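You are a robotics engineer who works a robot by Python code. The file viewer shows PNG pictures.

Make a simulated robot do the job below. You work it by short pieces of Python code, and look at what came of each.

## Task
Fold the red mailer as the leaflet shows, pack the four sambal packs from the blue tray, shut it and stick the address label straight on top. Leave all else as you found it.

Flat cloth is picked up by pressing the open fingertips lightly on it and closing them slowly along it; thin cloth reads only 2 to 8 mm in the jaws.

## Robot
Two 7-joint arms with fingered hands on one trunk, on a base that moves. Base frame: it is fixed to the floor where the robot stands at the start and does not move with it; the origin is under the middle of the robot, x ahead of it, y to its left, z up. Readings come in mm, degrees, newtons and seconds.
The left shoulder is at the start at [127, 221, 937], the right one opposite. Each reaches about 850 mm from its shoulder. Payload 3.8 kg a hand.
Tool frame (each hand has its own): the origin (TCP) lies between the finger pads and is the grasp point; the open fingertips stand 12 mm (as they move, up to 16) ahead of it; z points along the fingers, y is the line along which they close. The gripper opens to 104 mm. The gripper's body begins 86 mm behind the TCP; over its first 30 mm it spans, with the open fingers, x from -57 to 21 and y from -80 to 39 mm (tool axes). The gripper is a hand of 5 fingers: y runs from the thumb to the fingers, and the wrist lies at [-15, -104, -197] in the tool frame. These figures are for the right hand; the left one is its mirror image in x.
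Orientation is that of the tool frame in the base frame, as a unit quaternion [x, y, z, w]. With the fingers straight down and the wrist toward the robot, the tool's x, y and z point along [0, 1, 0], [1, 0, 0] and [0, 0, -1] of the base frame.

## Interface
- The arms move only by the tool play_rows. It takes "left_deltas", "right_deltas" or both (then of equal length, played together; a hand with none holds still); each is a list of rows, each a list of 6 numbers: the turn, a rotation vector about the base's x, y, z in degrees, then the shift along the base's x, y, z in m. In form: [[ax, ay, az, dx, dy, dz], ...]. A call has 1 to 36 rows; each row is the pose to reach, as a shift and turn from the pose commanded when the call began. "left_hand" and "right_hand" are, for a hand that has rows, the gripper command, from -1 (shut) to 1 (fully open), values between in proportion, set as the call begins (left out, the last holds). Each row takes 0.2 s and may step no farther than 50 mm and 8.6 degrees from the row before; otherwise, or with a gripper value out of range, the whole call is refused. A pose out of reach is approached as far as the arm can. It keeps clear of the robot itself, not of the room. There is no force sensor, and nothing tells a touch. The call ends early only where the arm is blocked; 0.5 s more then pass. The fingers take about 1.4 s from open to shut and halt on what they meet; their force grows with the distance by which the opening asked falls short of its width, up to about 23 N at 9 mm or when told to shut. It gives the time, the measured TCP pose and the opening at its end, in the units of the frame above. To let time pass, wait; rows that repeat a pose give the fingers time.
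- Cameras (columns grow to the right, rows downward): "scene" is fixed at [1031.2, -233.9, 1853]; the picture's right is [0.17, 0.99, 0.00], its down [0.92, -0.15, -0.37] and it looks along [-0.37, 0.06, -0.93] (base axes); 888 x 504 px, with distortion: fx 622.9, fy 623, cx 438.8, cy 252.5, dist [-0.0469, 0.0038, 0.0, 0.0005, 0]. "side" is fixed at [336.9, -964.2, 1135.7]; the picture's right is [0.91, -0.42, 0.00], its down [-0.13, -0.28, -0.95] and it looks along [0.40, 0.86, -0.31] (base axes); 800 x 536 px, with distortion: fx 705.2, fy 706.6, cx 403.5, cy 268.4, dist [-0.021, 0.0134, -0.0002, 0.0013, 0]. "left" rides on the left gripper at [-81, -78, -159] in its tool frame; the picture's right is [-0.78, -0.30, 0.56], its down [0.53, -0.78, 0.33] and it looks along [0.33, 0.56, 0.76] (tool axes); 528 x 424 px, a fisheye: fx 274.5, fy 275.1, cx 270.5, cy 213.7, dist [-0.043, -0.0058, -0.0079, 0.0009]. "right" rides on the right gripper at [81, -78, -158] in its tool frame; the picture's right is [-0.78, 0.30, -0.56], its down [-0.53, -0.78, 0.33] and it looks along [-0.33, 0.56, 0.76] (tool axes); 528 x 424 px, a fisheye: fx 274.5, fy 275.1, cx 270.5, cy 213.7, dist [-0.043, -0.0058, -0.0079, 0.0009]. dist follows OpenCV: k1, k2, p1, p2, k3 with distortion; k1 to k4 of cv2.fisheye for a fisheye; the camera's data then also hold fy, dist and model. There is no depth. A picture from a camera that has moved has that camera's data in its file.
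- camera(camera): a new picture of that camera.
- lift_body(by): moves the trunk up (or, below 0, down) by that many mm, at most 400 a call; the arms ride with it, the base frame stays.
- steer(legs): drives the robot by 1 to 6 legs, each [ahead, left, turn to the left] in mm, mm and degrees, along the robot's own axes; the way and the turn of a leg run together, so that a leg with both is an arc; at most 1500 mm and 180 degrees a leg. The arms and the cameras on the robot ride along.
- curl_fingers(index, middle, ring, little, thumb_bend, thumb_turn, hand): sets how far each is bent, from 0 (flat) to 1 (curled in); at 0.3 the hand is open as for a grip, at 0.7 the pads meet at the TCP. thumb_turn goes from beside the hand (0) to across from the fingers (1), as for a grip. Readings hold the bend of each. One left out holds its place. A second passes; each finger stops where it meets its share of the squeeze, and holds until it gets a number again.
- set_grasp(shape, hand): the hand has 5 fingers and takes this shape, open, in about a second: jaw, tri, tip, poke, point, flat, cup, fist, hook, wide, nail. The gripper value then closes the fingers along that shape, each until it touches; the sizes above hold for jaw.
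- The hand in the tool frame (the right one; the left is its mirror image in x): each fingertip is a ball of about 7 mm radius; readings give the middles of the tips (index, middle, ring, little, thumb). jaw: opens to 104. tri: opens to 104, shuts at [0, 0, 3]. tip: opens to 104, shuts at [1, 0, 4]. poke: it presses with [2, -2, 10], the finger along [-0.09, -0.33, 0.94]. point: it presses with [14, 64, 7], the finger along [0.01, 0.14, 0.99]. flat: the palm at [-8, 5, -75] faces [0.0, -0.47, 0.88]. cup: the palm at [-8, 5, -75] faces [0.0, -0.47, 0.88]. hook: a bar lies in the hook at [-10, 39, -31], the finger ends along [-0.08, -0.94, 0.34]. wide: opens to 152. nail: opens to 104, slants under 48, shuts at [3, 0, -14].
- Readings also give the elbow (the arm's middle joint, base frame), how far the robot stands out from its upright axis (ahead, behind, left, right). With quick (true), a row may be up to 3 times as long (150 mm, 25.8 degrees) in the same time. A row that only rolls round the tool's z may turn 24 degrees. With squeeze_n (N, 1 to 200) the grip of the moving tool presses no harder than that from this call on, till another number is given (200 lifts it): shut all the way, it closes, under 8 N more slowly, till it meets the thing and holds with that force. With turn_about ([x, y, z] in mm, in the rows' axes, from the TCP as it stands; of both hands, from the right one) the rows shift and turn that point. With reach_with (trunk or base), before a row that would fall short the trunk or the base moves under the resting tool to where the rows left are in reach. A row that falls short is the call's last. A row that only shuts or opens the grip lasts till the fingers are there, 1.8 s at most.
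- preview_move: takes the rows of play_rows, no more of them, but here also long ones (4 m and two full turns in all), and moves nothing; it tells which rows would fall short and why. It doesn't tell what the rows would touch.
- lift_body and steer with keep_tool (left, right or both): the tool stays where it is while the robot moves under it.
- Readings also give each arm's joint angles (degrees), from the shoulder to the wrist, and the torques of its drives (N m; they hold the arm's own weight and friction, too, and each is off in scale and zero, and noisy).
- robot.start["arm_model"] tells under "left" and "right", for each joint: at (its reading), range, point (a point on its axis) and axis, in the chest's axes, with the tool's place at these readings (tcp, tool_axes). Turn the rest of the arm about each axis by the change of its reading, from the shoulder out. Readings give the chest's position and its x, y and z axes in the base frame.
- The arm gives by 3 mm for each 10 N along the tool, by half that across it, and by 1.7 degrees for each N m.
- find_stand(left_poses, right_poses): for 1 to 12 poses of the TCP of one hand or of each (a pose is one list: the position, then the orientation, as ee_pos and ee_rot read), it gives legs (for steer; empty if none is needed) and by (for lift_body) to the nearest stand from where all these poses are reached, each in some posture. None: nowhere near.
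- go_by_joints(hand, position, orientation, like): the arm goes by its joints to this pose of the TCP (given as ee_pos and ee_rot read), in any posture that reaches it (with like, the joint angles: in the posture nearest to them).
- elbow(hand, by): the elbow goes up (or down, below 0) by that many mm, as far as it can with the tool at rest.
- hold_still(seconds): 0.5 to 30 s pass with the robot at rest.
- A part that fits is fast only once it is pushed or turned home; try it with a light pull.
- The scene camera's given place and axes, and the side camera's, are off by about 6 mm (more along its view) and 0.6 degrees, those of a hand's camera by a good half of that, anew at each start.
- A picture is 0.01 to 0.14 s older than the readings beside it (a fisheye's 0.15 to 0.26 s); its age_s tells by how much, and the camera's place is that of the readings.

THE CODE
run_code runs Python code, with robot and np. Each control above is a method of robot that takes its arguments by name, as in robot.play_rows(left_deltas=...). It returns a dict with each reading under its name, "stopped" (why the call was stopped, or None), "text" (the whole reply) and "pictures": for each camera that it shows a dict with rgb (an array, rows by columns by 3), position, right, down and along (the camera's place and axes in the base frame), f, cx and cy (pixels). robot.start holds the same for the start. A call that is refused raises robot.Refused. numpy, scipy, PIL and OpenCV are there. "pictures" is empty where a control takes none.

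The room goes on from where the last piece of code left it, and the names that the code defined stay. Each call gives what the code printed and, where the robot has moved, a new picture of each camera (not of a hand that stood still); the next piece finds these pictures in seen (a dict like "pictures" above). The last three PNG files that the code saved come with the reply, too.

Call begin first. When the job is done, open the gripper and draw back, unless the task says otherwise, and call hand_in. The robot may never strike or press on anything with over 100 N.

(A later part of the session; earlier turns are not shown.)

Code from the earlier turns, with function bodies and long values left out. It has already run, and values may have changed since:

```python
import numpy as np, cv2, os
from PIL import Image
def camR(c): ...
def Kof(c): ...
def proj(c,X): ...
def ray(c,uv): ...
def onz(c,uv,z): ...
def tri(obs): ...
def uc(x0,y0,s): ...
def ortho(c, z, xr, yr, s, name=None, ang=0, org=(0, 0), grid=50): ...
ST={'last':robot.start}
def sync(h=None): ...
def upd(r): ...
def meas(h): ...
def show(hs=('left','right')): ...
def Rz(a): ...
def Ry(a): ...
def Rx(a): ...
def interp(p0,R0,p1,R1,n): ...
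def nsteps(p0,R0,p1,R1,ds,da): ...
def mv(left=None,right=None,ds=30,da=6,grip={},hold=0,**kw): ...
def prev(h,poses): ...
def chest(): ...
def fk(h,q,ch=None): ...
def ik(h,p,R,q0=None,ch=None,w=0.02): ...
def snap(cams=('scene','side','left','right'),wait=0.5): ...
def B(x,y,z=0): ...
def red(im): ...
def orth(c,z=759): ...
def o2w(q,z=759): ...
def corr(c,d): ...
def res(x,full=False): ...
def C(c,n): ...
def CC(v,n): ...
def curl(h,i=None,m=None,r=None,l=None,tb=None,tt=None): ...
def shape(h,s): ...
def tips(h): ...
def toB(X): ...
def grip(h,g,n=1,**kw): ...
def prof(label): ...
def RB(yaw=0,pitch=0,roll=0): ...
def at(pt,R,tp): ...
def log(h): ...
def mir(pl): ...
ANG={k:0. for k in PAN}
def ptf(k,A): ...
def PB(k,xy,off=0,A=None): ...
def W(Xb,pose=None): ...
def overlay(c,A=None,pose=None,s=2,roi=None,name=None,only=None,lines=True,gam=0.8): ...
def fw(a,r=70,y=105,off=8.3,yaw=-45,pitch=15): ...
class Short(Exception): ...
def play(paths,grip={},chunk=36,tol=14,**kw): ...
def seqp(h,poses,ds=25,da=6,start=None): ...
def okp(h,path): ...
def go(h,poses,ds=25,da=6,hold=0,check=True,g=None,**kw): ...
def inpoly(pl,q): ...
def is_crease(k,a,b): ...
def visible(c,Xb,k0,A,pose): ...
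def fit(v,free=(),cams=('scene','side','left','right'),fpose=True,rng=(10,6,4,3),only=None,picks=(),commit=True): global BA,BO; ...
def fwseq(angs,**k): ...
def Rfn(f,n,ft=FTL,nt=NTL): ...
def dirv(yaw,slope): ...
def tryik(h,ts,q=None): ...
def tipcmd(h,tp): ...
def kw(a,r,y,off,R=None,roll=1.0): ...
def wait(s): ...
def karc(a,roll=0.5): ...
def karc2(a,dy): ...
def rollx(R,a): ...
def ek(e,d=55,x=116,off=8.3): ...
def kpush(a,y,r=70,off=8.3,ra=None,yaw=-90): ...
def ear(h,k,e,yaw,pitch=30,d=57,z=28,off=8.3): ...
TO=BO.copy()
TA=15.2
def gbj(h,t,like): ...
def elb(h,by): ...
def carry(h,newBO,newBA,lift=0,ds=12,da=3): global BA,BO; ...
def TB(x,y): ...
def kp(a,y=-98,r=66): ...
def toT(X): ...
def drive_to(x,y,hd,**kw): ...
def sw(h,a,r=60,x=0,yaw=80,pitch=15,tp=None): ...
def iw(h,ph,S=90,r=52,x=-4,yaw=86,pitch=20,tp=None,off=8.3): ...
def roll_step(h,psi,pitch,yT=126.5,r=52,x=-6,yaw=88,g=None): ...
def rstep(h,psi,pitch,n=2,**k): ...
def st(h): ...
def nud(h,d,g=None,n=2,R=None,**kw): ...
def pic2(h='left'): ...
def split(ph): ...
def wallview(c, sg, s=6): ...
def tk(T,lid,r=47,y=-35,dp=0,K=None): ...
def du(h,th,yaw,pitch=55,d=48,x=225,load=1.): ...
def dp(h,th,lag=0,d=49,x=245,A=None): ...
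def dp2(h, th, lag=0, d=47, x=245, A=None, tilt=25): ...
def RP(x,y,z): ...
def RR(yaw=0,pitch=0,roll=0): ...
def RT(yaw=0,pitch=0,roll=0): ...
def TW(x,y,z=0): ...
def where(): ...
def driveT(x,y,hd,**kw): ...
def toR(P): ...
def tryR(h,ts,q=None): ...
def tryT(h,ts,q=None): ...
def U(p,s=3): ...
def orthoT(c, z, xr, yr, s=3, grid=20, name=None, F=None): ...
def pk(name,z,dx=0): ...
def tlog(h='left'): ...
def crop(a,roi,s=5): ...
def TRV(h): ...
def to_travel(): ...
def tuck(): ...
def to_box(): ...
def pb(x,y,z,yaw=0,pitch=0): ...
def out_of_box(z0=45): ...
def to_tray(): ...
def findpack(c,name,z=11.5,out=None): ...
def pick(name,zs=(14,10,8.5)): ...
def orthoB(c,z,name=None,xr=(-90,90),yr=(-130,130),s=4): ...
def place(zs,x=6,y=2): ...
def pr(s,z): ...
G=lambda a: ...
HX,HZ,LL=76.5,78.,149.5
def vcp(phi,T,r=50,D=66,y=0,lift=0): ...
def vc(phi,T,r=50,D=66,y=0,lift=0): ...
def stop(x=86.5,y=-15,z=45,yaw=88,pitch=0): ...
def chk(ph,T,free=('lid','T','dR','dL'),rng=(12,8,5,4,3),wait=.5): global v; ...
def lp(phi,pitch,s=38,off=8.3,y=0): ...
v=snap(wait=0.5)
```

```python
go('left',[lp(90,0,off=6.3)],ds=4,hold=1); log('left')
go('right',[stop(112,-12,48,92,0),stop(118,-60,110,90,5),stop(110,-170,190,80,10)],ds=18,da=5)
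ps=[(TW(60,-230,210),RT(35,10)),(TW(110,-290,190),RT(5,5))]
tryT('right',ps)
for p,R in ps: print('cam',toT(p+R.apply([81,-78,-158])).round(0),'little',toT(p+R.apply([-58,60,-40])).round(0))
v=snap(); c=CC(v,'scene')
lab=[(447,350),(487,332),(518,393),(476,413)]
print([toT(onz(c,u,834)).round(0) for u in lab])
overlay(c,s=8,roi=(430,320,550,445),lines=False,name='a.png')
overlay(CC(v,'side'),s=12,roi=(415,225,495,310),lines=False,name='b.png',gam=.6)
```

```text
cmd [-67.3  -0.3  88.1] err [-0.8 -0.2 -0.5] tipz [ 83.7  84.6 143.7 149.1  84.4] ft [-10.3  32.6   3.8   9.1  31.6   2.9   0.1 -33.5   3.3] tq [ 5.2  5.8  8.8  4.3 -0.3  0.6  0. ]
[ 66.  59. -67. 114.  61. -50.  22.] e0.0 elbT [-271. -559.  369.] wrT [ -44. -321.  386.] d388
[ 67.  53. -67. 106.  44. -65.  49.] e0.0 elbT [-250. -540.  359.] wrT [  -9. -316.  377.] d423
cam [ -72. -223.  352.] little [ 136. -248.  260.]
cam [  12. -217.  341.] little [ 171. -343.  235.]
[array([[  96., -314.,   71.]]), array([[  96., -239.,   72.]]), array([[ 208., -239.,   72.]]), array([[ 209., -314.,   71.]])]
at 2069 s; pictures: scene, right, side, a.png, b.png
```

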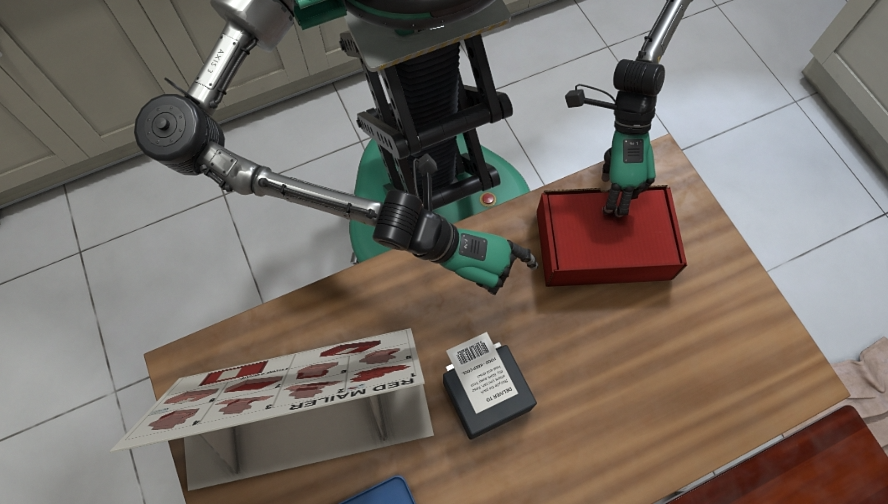

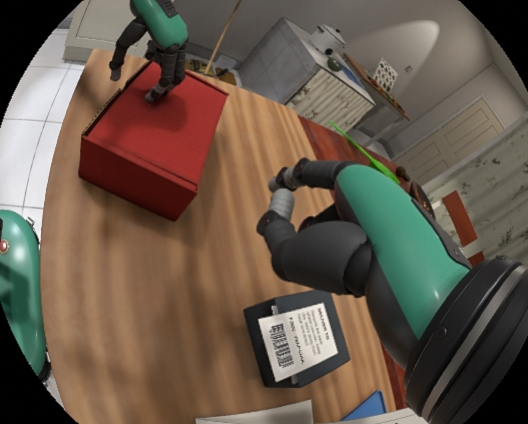

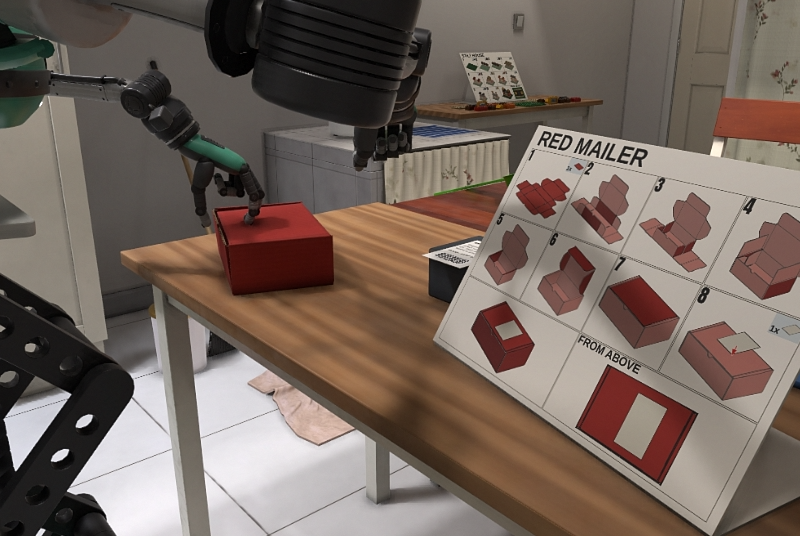

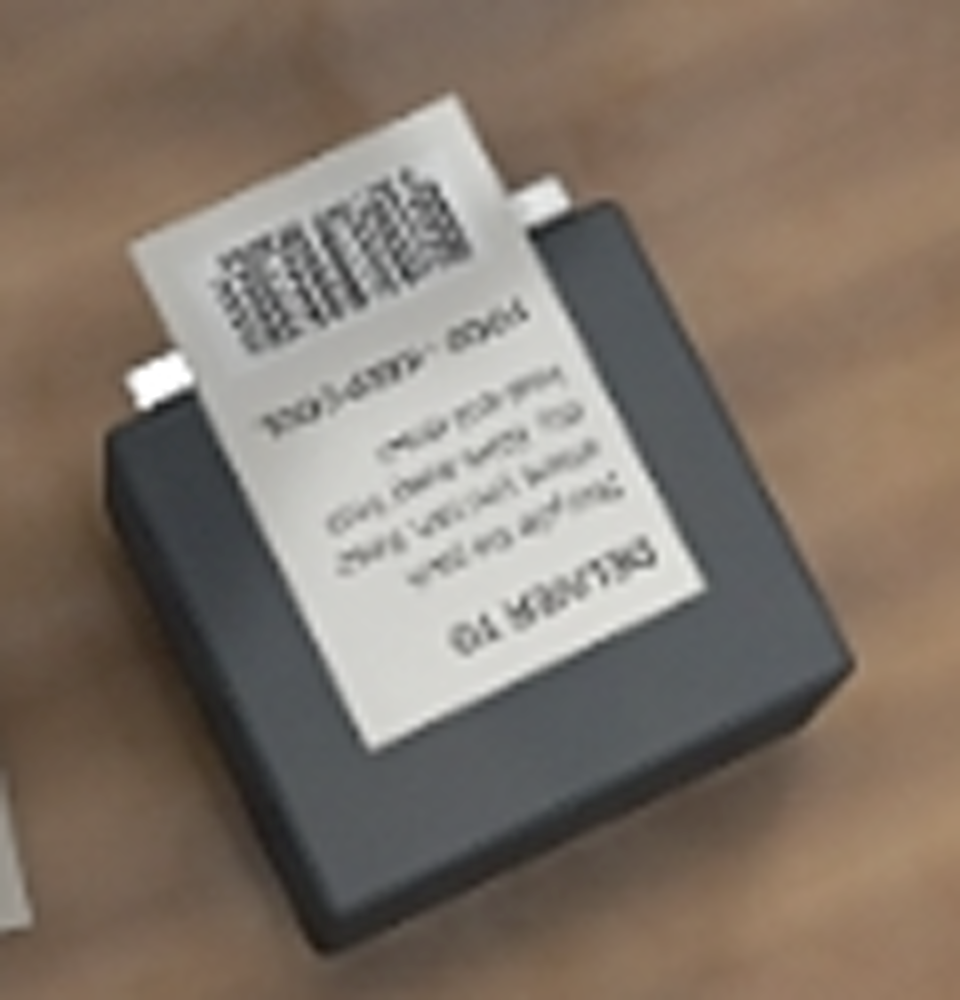

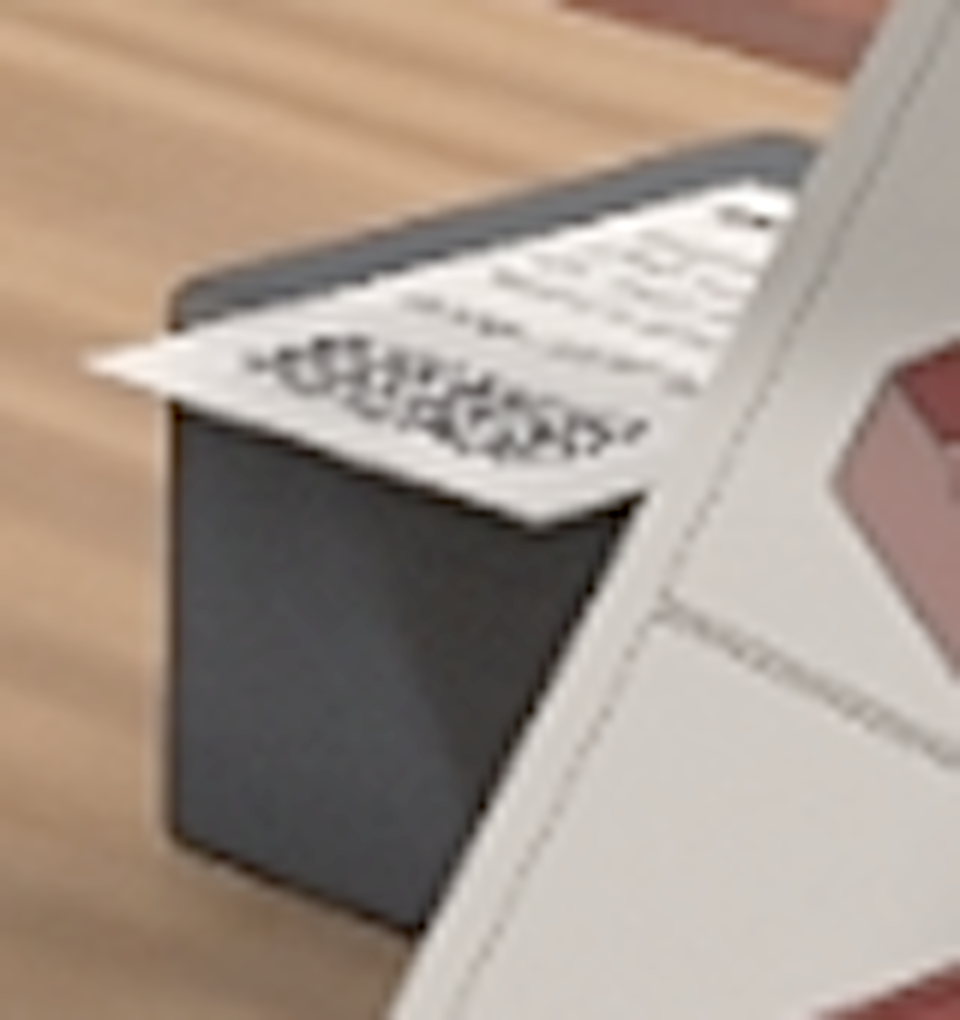

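```python
vL=v
def Uc(p,s,o): return (np.array(p,float)+.5)/s-.5+o
cs,cd,cr=CC(v,'scene'),CC(v,'side'),CC(v,'right')
S=dict(FR=(130,243),FL=(455,93),BL=(707,588),BR=(370,752)); D_=dict(FL=(80,365),FR=(540,527),BL=(750,182))
for k in D_:
    r=tri([(cs,Uc(S[k],8,(430,320))),(cd,Uc(D_[k],12,(415,225)))]); print(k,toT(r[0]).round(1),np.round(r[1],2).tolist())
overlay(cr,s=8,roi=(235,280,360,400),lines=False,name='a.png')
wait(30); wait(30); log('left')
```

```text
FL [  94.1 -239.5   74.1] [[0.2, -0.4], [0.5, 0.2]]
FR [  95.  -315.3   73.1] [[0.1, -0.1], [0.1, 0.1]]
BL [ 208.3 -238.7   75.1] [[0.2, -0.4], [0.4, 0.1]]
cmd [-67.3  -0.3  88.1] err [-0.9 -0.2 -0.4] tipz [ 83.4  83.4 143.9 149.3  84.5] ft [ -9.4  32.6   4.2   9.1  33.8   4.2   0.1 -33.5   3.3] tq [ 5.2  5.3  9.   4.1 -0.2  0.5 -0.1]
at 2129 s; pictures: scene, side, a.png
```

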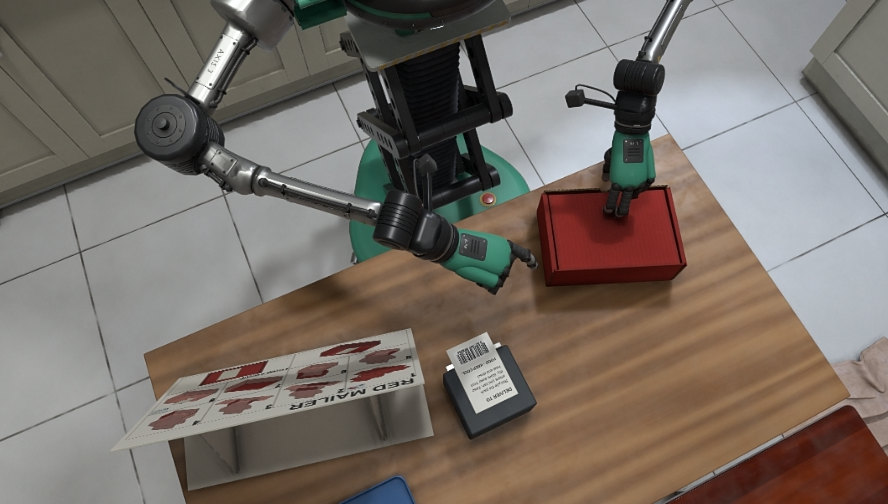

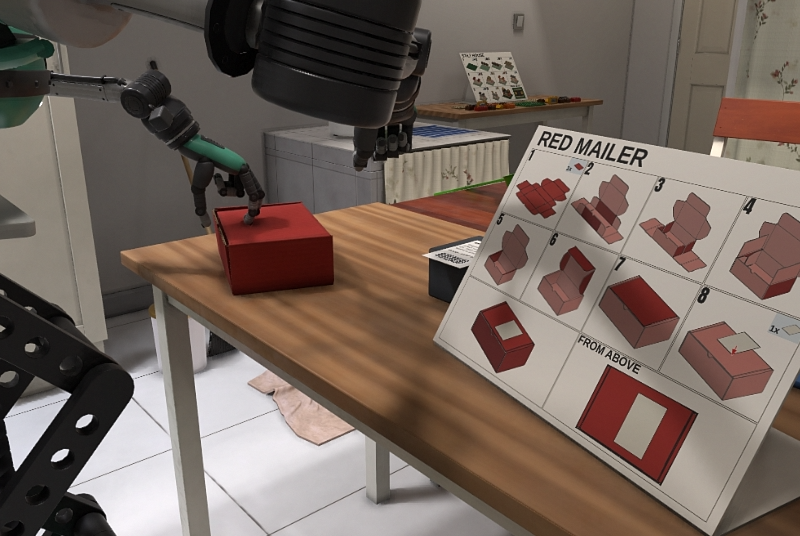

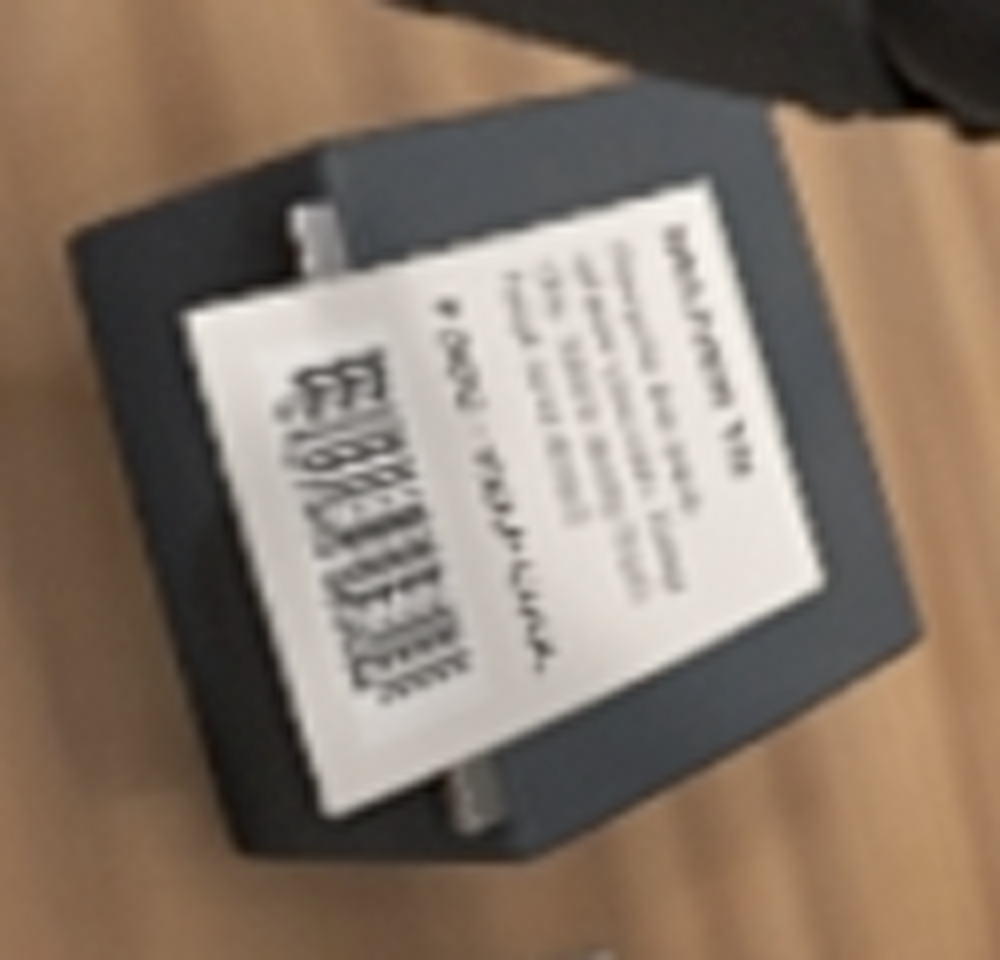

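```python
go('left',[lp(90,0,off=20),lp(90,0,off=70)],ds=6,hold=2)
ANG['lid']=89; ANG['T']=92
v=snap(wait=3)
overlay(CC(v,'left'),s=3,roi=(150,100,520,420),name='b.png',lines=False,gam=.6)
overlay(CC(v,'side'),s=6,roi=(190,160,350,305),name='c.png',lines=False,gam=.6)
overlay(CC(v,'right'),s=5,roi=(60,30,250,230),name='a.png',lines=False,gam=.6)
```

```text
at 2135 s; pictures: scene, left, side, b.png, c.png, a.png
```

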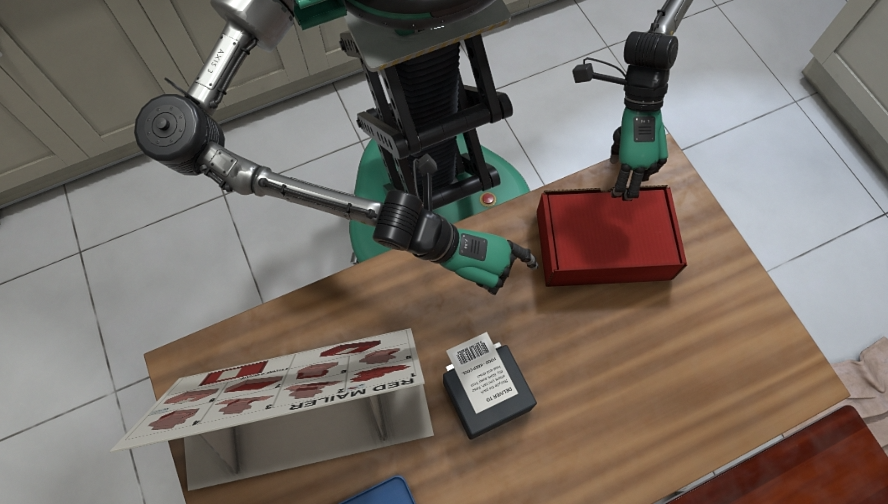

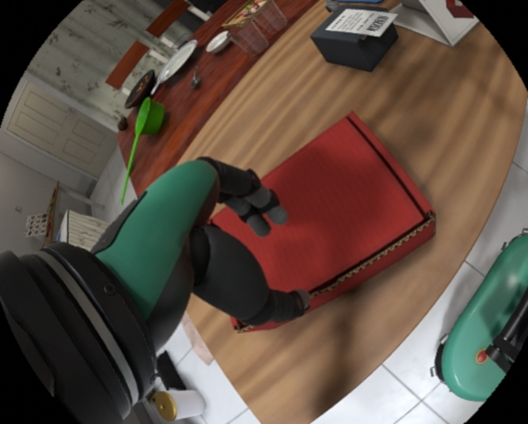

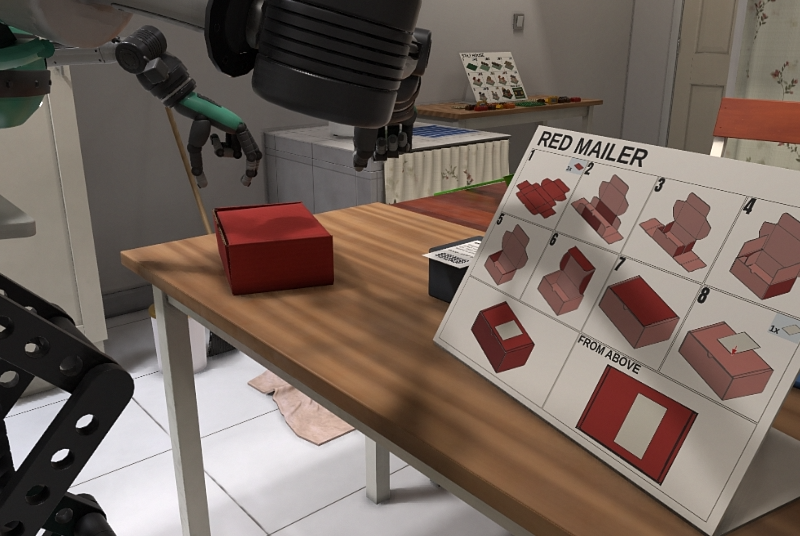

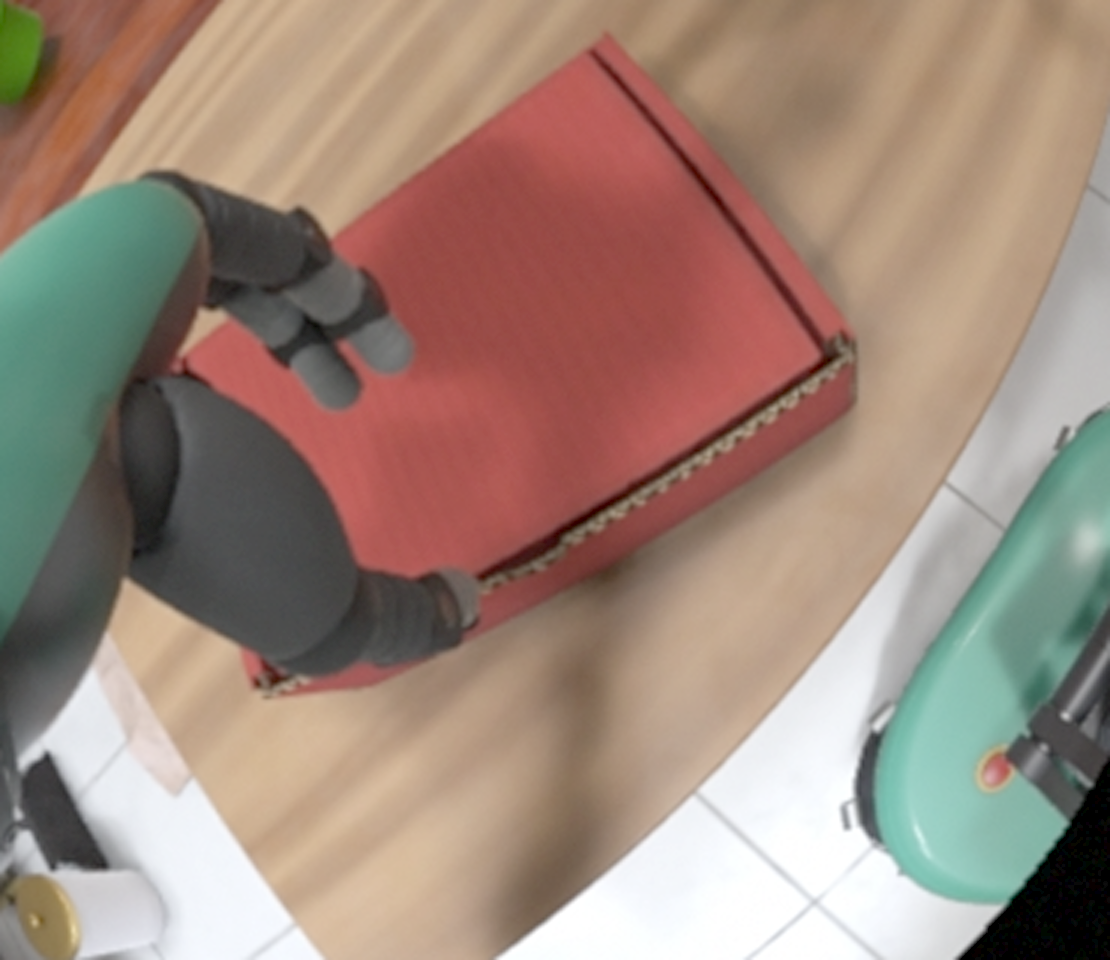

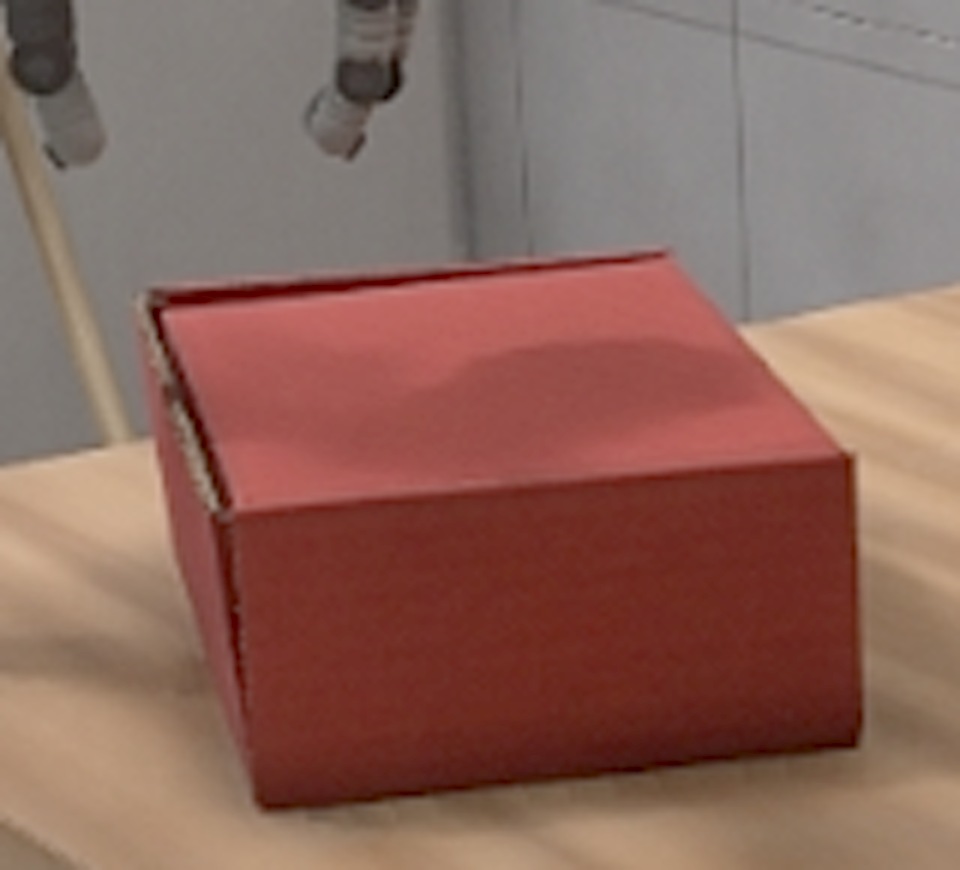

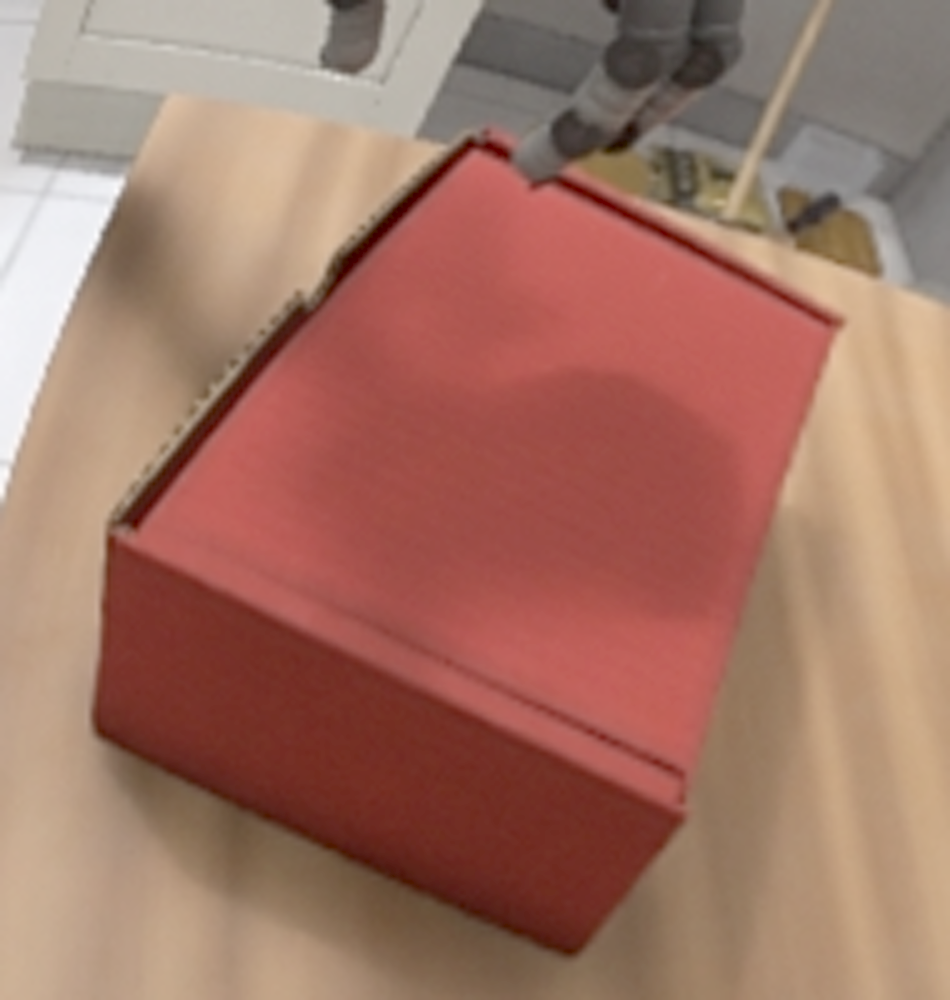

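```python
ANG['lid']=91.5-(ANG['K']-90); ANG['T']=91
fit(v,['F'],rng=(8,5,4,3),only=['base','F','K','SL','SR','sL','sR'])
for p in [(125,375),(555,177),(140,408),(572,207)]: print('bar',toT(onz(cs,Uc(p,8,(430,320)),762.5+73)).round(1))
for p in [(105,435),(612,200),(855,662),(328,950)]: print('body',toT(onz(cs,Uc(p,8,(430,320)),762.5+72)).round(1))
Rr=dict(FR=(328,818),FL=(185,312),BL=(708,180),BR=(825,580))
for k in S:
    o=[(cs,Uc(S[k],8,(430,320))),(cr,Uc(Rr[k],8,(235,280)))]+([(cd,Uc(D_[k],12,(415,225)))] if k in D_ else [])
    r=tri(o); print(k,toT(r[0]).round(1),np.round(r[1],1).tolist())
def lb(x,z=75.5,y=-277,pitch=65,yaw=0): return at(TW(x,y,z),RT(yaw,pitch),[-0.5,0,3.5])
ps=[lb(20,215,-230,25,30),lb(20,160,-270,48,5),lb(50,100,-277,62),lb(70),lb(113.5)]
tryT('right',ps)
p,R=ps[-1]
for n,t in dict(cam=[81,-78,-158],thumbbase=[0,-80,-100],flange=[-15,-80,-150],little=[-58,30,-80]).items(): print(n,toT(p+R.apply(t)).round(0))
```

```text
fit: d [-2.1  0.9] BO [614.  149.5] BA -6.8 {'F': 89.2} {'F': 130} med 0.53
bar [[ 119.9 -328.    73. ]]
bar [[ 119.3 -228.8   73. ]]
bar [[ 127.3 -328.    73. ]]
bar [[ 126.5 -228.5   73. ]]
body [[ 129.2 -336.8   72. ]]
body [[ 128.5 -220.    72. ]]
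body [[ 234.1 -218.4   72. ]]
body [[ 240.6 -339.4   72. ]]
FR [  94.5 -316.5   73.8] [[-0.7, -0.2], [-0.4, -1.2], [0.5, -0.2]]
FL [  93.7 -240.6   74.4] [[-0.5, -0.3], [-0.2, -1.2], [0.8, 0.2]]
BL [ 207.7 -239.7   75. ] [[-0.5, -0.4], [0.2, -1.0], [0.6, 0.4]]
BR [ 209.3 -315.8   73.4] [[-0.4, 0.1], [-0.0, -0.4]]
[ 42.  69. -51. 131.  33. -39.  43.] e0.0 elbT [-338. -586.  351.] wrT [-128. -332.  353.] d312
[ 16.  62. -53. 129. -47. -54.  97.] e0.0 elbT [-380. -568.  288.] wrT [-197. -304.  217.] d322
[ 18.  49. -61. 106. -78. -60. 119.] e0.0 elbT [-367. -524.  237.] wrT [-176. -291.  102.] d423
[ 20.  43. -63.  95. -84. -61. 127.] e0.0 elbT [-354. -503.  222.] wrT [-156. -291.   66.] d464
[ 25.  39. -63.  87. -84. -57. 129.] e0.0 elbT [-330. -486.  218.] wrT [-113. -291.   66.] d490
cam [ -66. -195.   73.]
thumbbase [ -14. -276.   47.]
flange [ -59. -291.   68.]
little [  51. -334.  138.]
at 2135 s; pictures: none, as the robot has not moved
```

```python
go('left',[at(B(-60,60,230),RB(-10,10),[0,0,0]),at(B(-60,170,230),RB(-35,15),[0,0,0])],hold=1)
go('right',[lb(20,215,-230,25,30)],hold=1)
shape('right','tri'); grip('right',-0.45,n=3); wait(1); print(ST['last']['right_fingertips'])
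go('right',[lb(20,160,-270,48,5),lb(45,105,-278,62),lb(68,76,-278)],ds=15,da=5,hold=2); wait(1); show('right'); tlog('right')
v=snap(wait=.5); c=CC(v,'right')
LB=np.array([[94.3,-315.8,73.7],[94,-239.8,74.2],[208,-239.3,75],[208.8,-315.5,74]])
def drawT(c,P,s,roi,name=None,gam=.8,F=lambda P:TO+Rz(TA).apply(P)):
    im=overlay(c,s=s,roi=roi,lines=False,gam=gam); P=np.vstack([P,P[:1]])
    d=np.vstack([np.linspace(a,b,max(2,int(np.linalg.norm(b-a)/4))) for a,b in zip(P[:-1],P[1:])])
    for u in (proj(c,F(d))-roi[:2]+.5)*s-.5: cv2.circle(im,(int(round(u[0])),int(round(u[1]))),1,(0,255,255),-1)
    if name: Image.fromarray(im).save(name)
    return im
drawT(c,LB,4,(130,130,400,380),'a.png')
```

```text
[[8.8, 21.2, 4.4], [-9.0, 21.5, 4.1], [-25.8, -7.0, -55.0], [-35.8, -8.6, -62.3], [0.0, -22.6, 2.8]]
right p [ 745.  -153.9  838.9] err [-1.   0.4 -1.1] rerr [ 0.   0.2 -0.1] w 26.6 q [ 19.  43. -63.  95. -85. -61. 127.] elb [ 397. -483.  987.]
tips [[77.0, -268.1, 93.7], [76.8, -285.9, 94.1], [56.9, -276.8, 54.8]] err [-0.8  0.7 -1.1] w 26.6 tq [ 8.8  6.6  4.4  3.8 -0.6 -0.5 -0. ]
at 2149 s; pictures: scene, right, left, side, a.png
```

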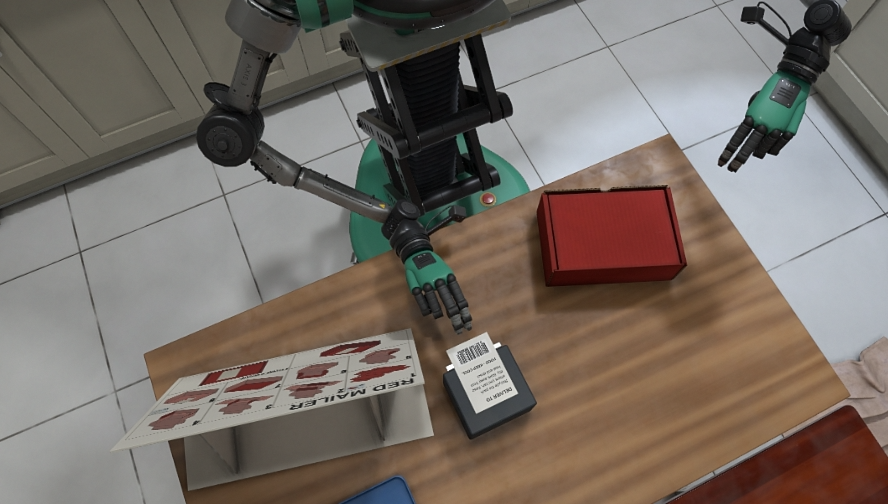

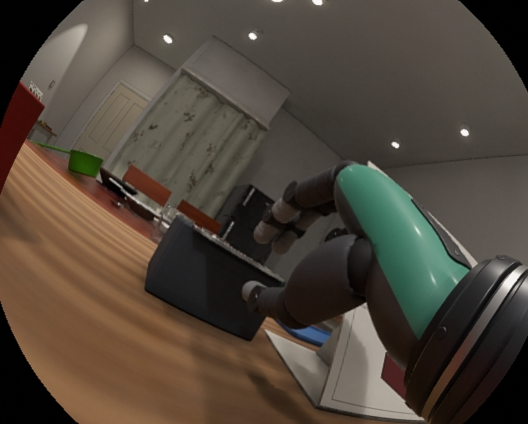

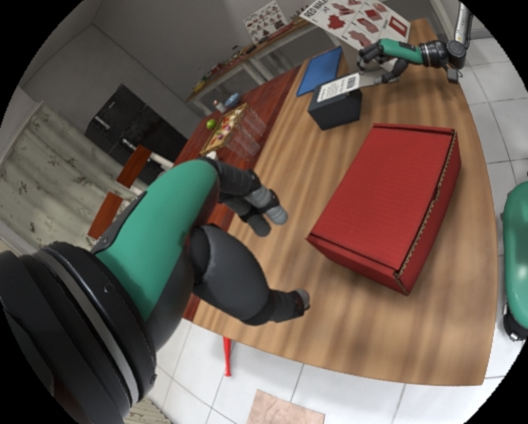

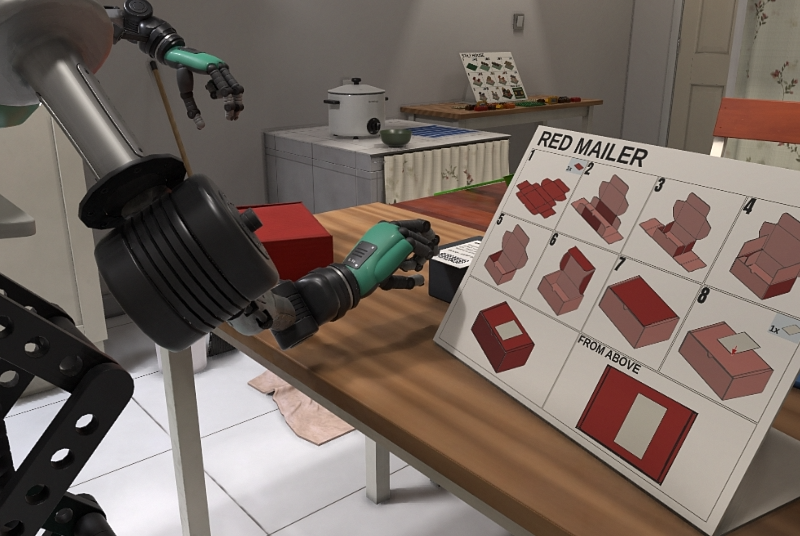

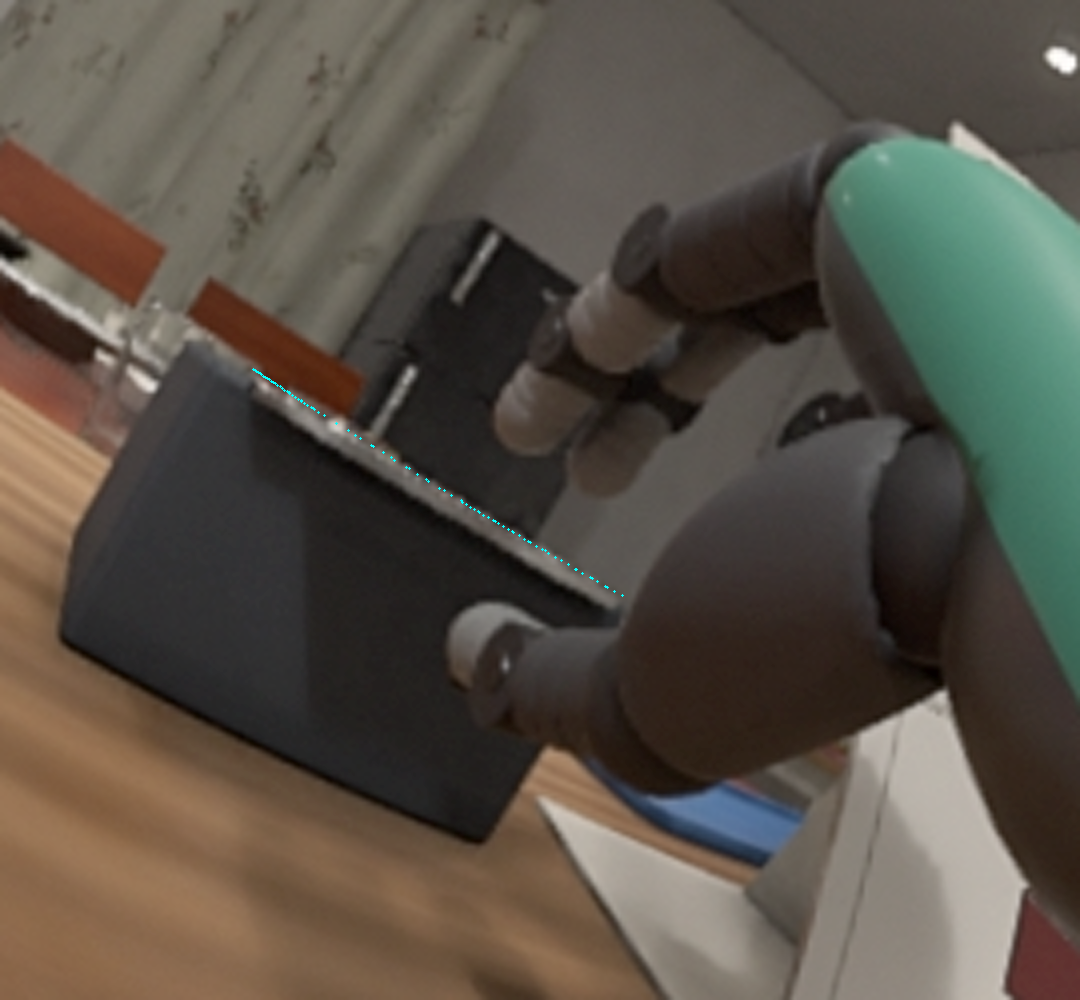

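```python
go('right',[lb(112,76,-278)],ds=8,hold=2); wait(.5); tlog('right')
grip('right',-0.82,n=3); wait(1); tlog('right')
v=snap(wait=.5); c=CC(v,'right')
drawT(c,LB,5,(160,170,370,360),'a.png')
drawT(CC(v,'side'),LB,10,(390,210,490,310),'b.png')
drawT(CC(v,'scene'),LB,8,(430,310,550,435),'c.png')
```

```text
tips [[121.7, -267.5, 92.0], [121.5, -285.3, 92.4], [101.6, -276.2, 53.1]] err [-0.2  1.3 -2.8] w 26.6 tq [ 9.9  6.4  4.7  3.7 -0.6 -0.6 -0. ]
tips [[117.4, -267.1, 83.7], [117.2, -284.2, 83.5], [106.3, -276.5, 61.5]] err [-0.2  1.2 -2.9] w 8.8 tq [10.4  5.6  4.8  3.6 -0.6 -0.6 -0. ]
at 2154 s; pictures: scene, right, side, a.png, b.png, c.png
```

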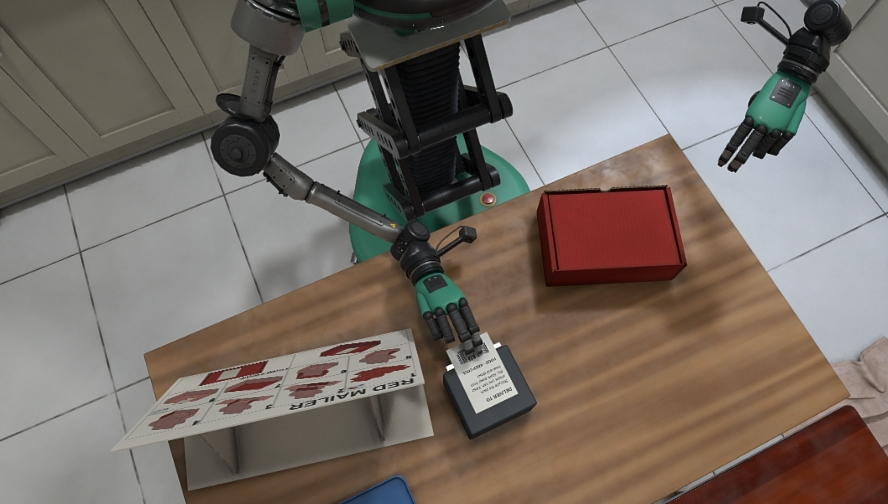

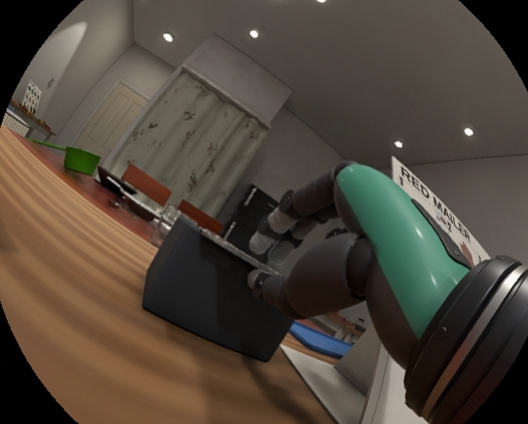

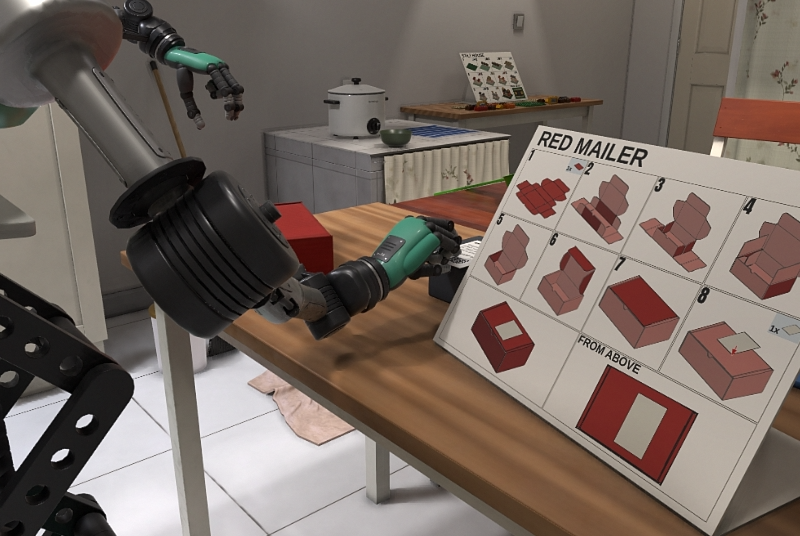

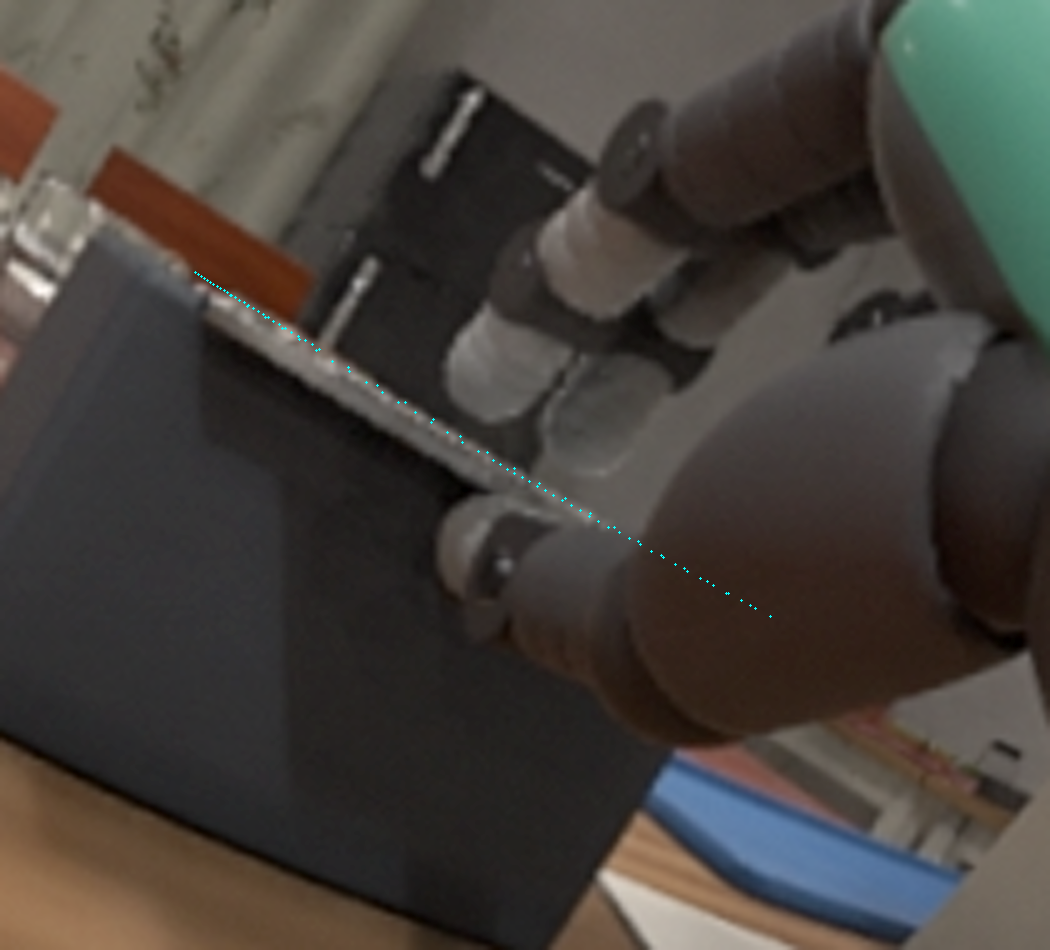

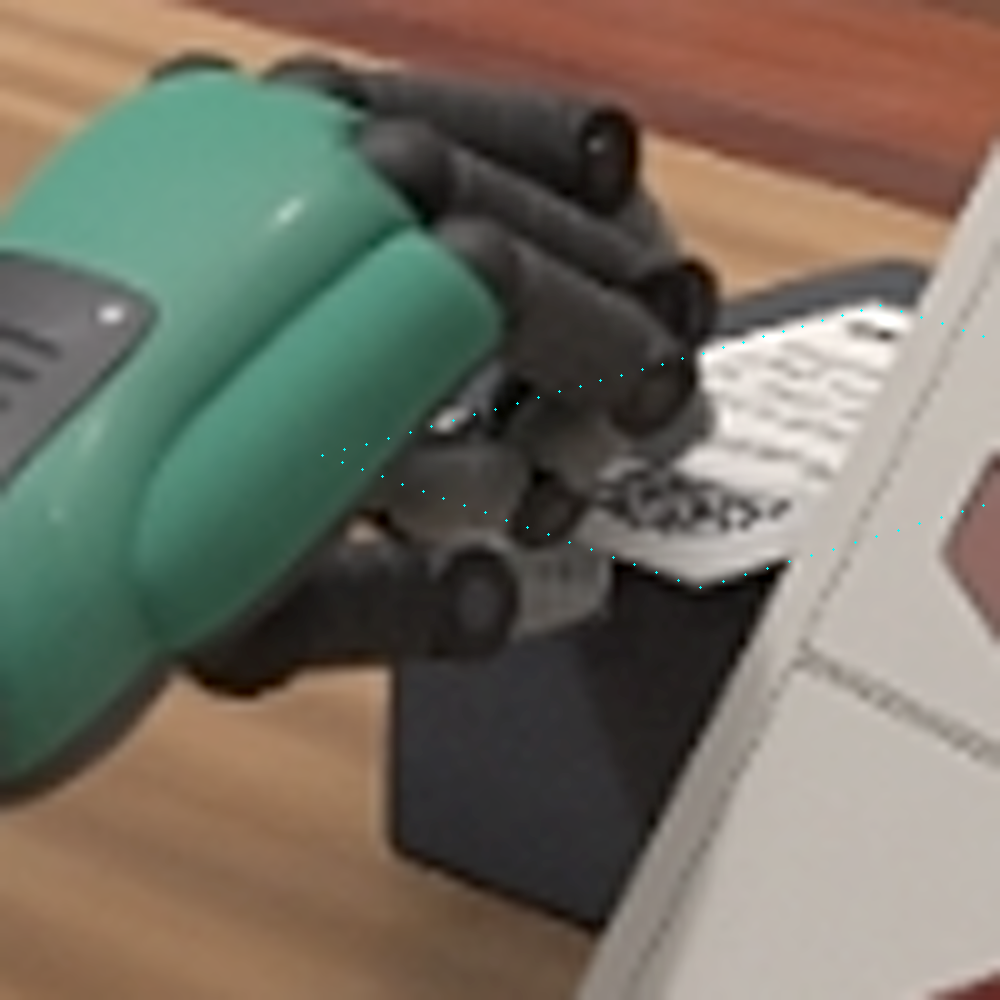

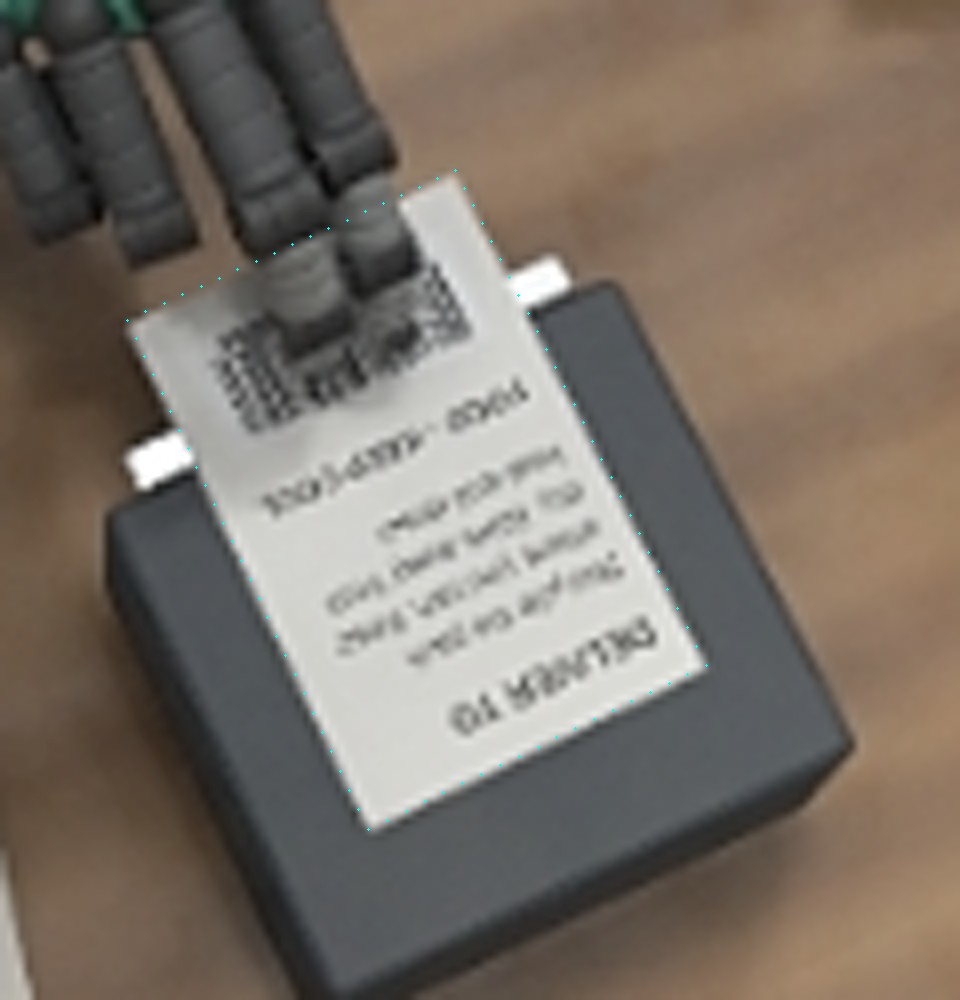

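```python
go('right',[lb(112,78,-278)],ds=8,hold=2)
grip('right',-1,n=4,squeeze_n=10); wait(.7); tlog('right'); print(ST['last']['right_fingertips'])
v=snap(('right',),wait=.5); im0=drawT(CC(v,'right'),LB,4,(160,170,370,360))
go('right',[lb(111,86,-278)],ds=3,hold=2); wait(.5); tlog('right')
v=snap(wait=.5); im1=drawT(CC(v,'right'),LB,4,(160,170,370,360)); Image.fromarray(np.hstack([im0,im1])).save('a.png')
drawT(CC(v,'side'),LB,10,(390,210,490,310),'b.png')
drawT(CC(v,'scene'),LB,8,(430,310,550,435),'c.png')
```

```text
tips [[115.6, -268.8, 81.2], [115.1, -286.2, 82.7], [108.4, -277.2, 71.3]] err [ 1.2  0.3 -1.1] w 0.6 tq [ 9.7  4.8  4.2  3.2 -0.5 -0.3 -0.1]
[[8.4, 4.9, 3.9], [-9.0, 6.0, 2.8], [-25.0, -4.9, -65.2], [-36.7, -6.0, -70.0], [0.0, -7.1, 1.5]]
tips [[112.5, -268.9, 90.4], [111.7, -286.3, 91.2], [105.3, -277.3, 80.5]] err [-0.9  0.2  0.1] w 0.2 tq [10.3  6.   4.7  3.5 -0.6 -0.5 -0. ]
at 2159 s; pictures: scene, right, side, a.png, b.png, c.png
```

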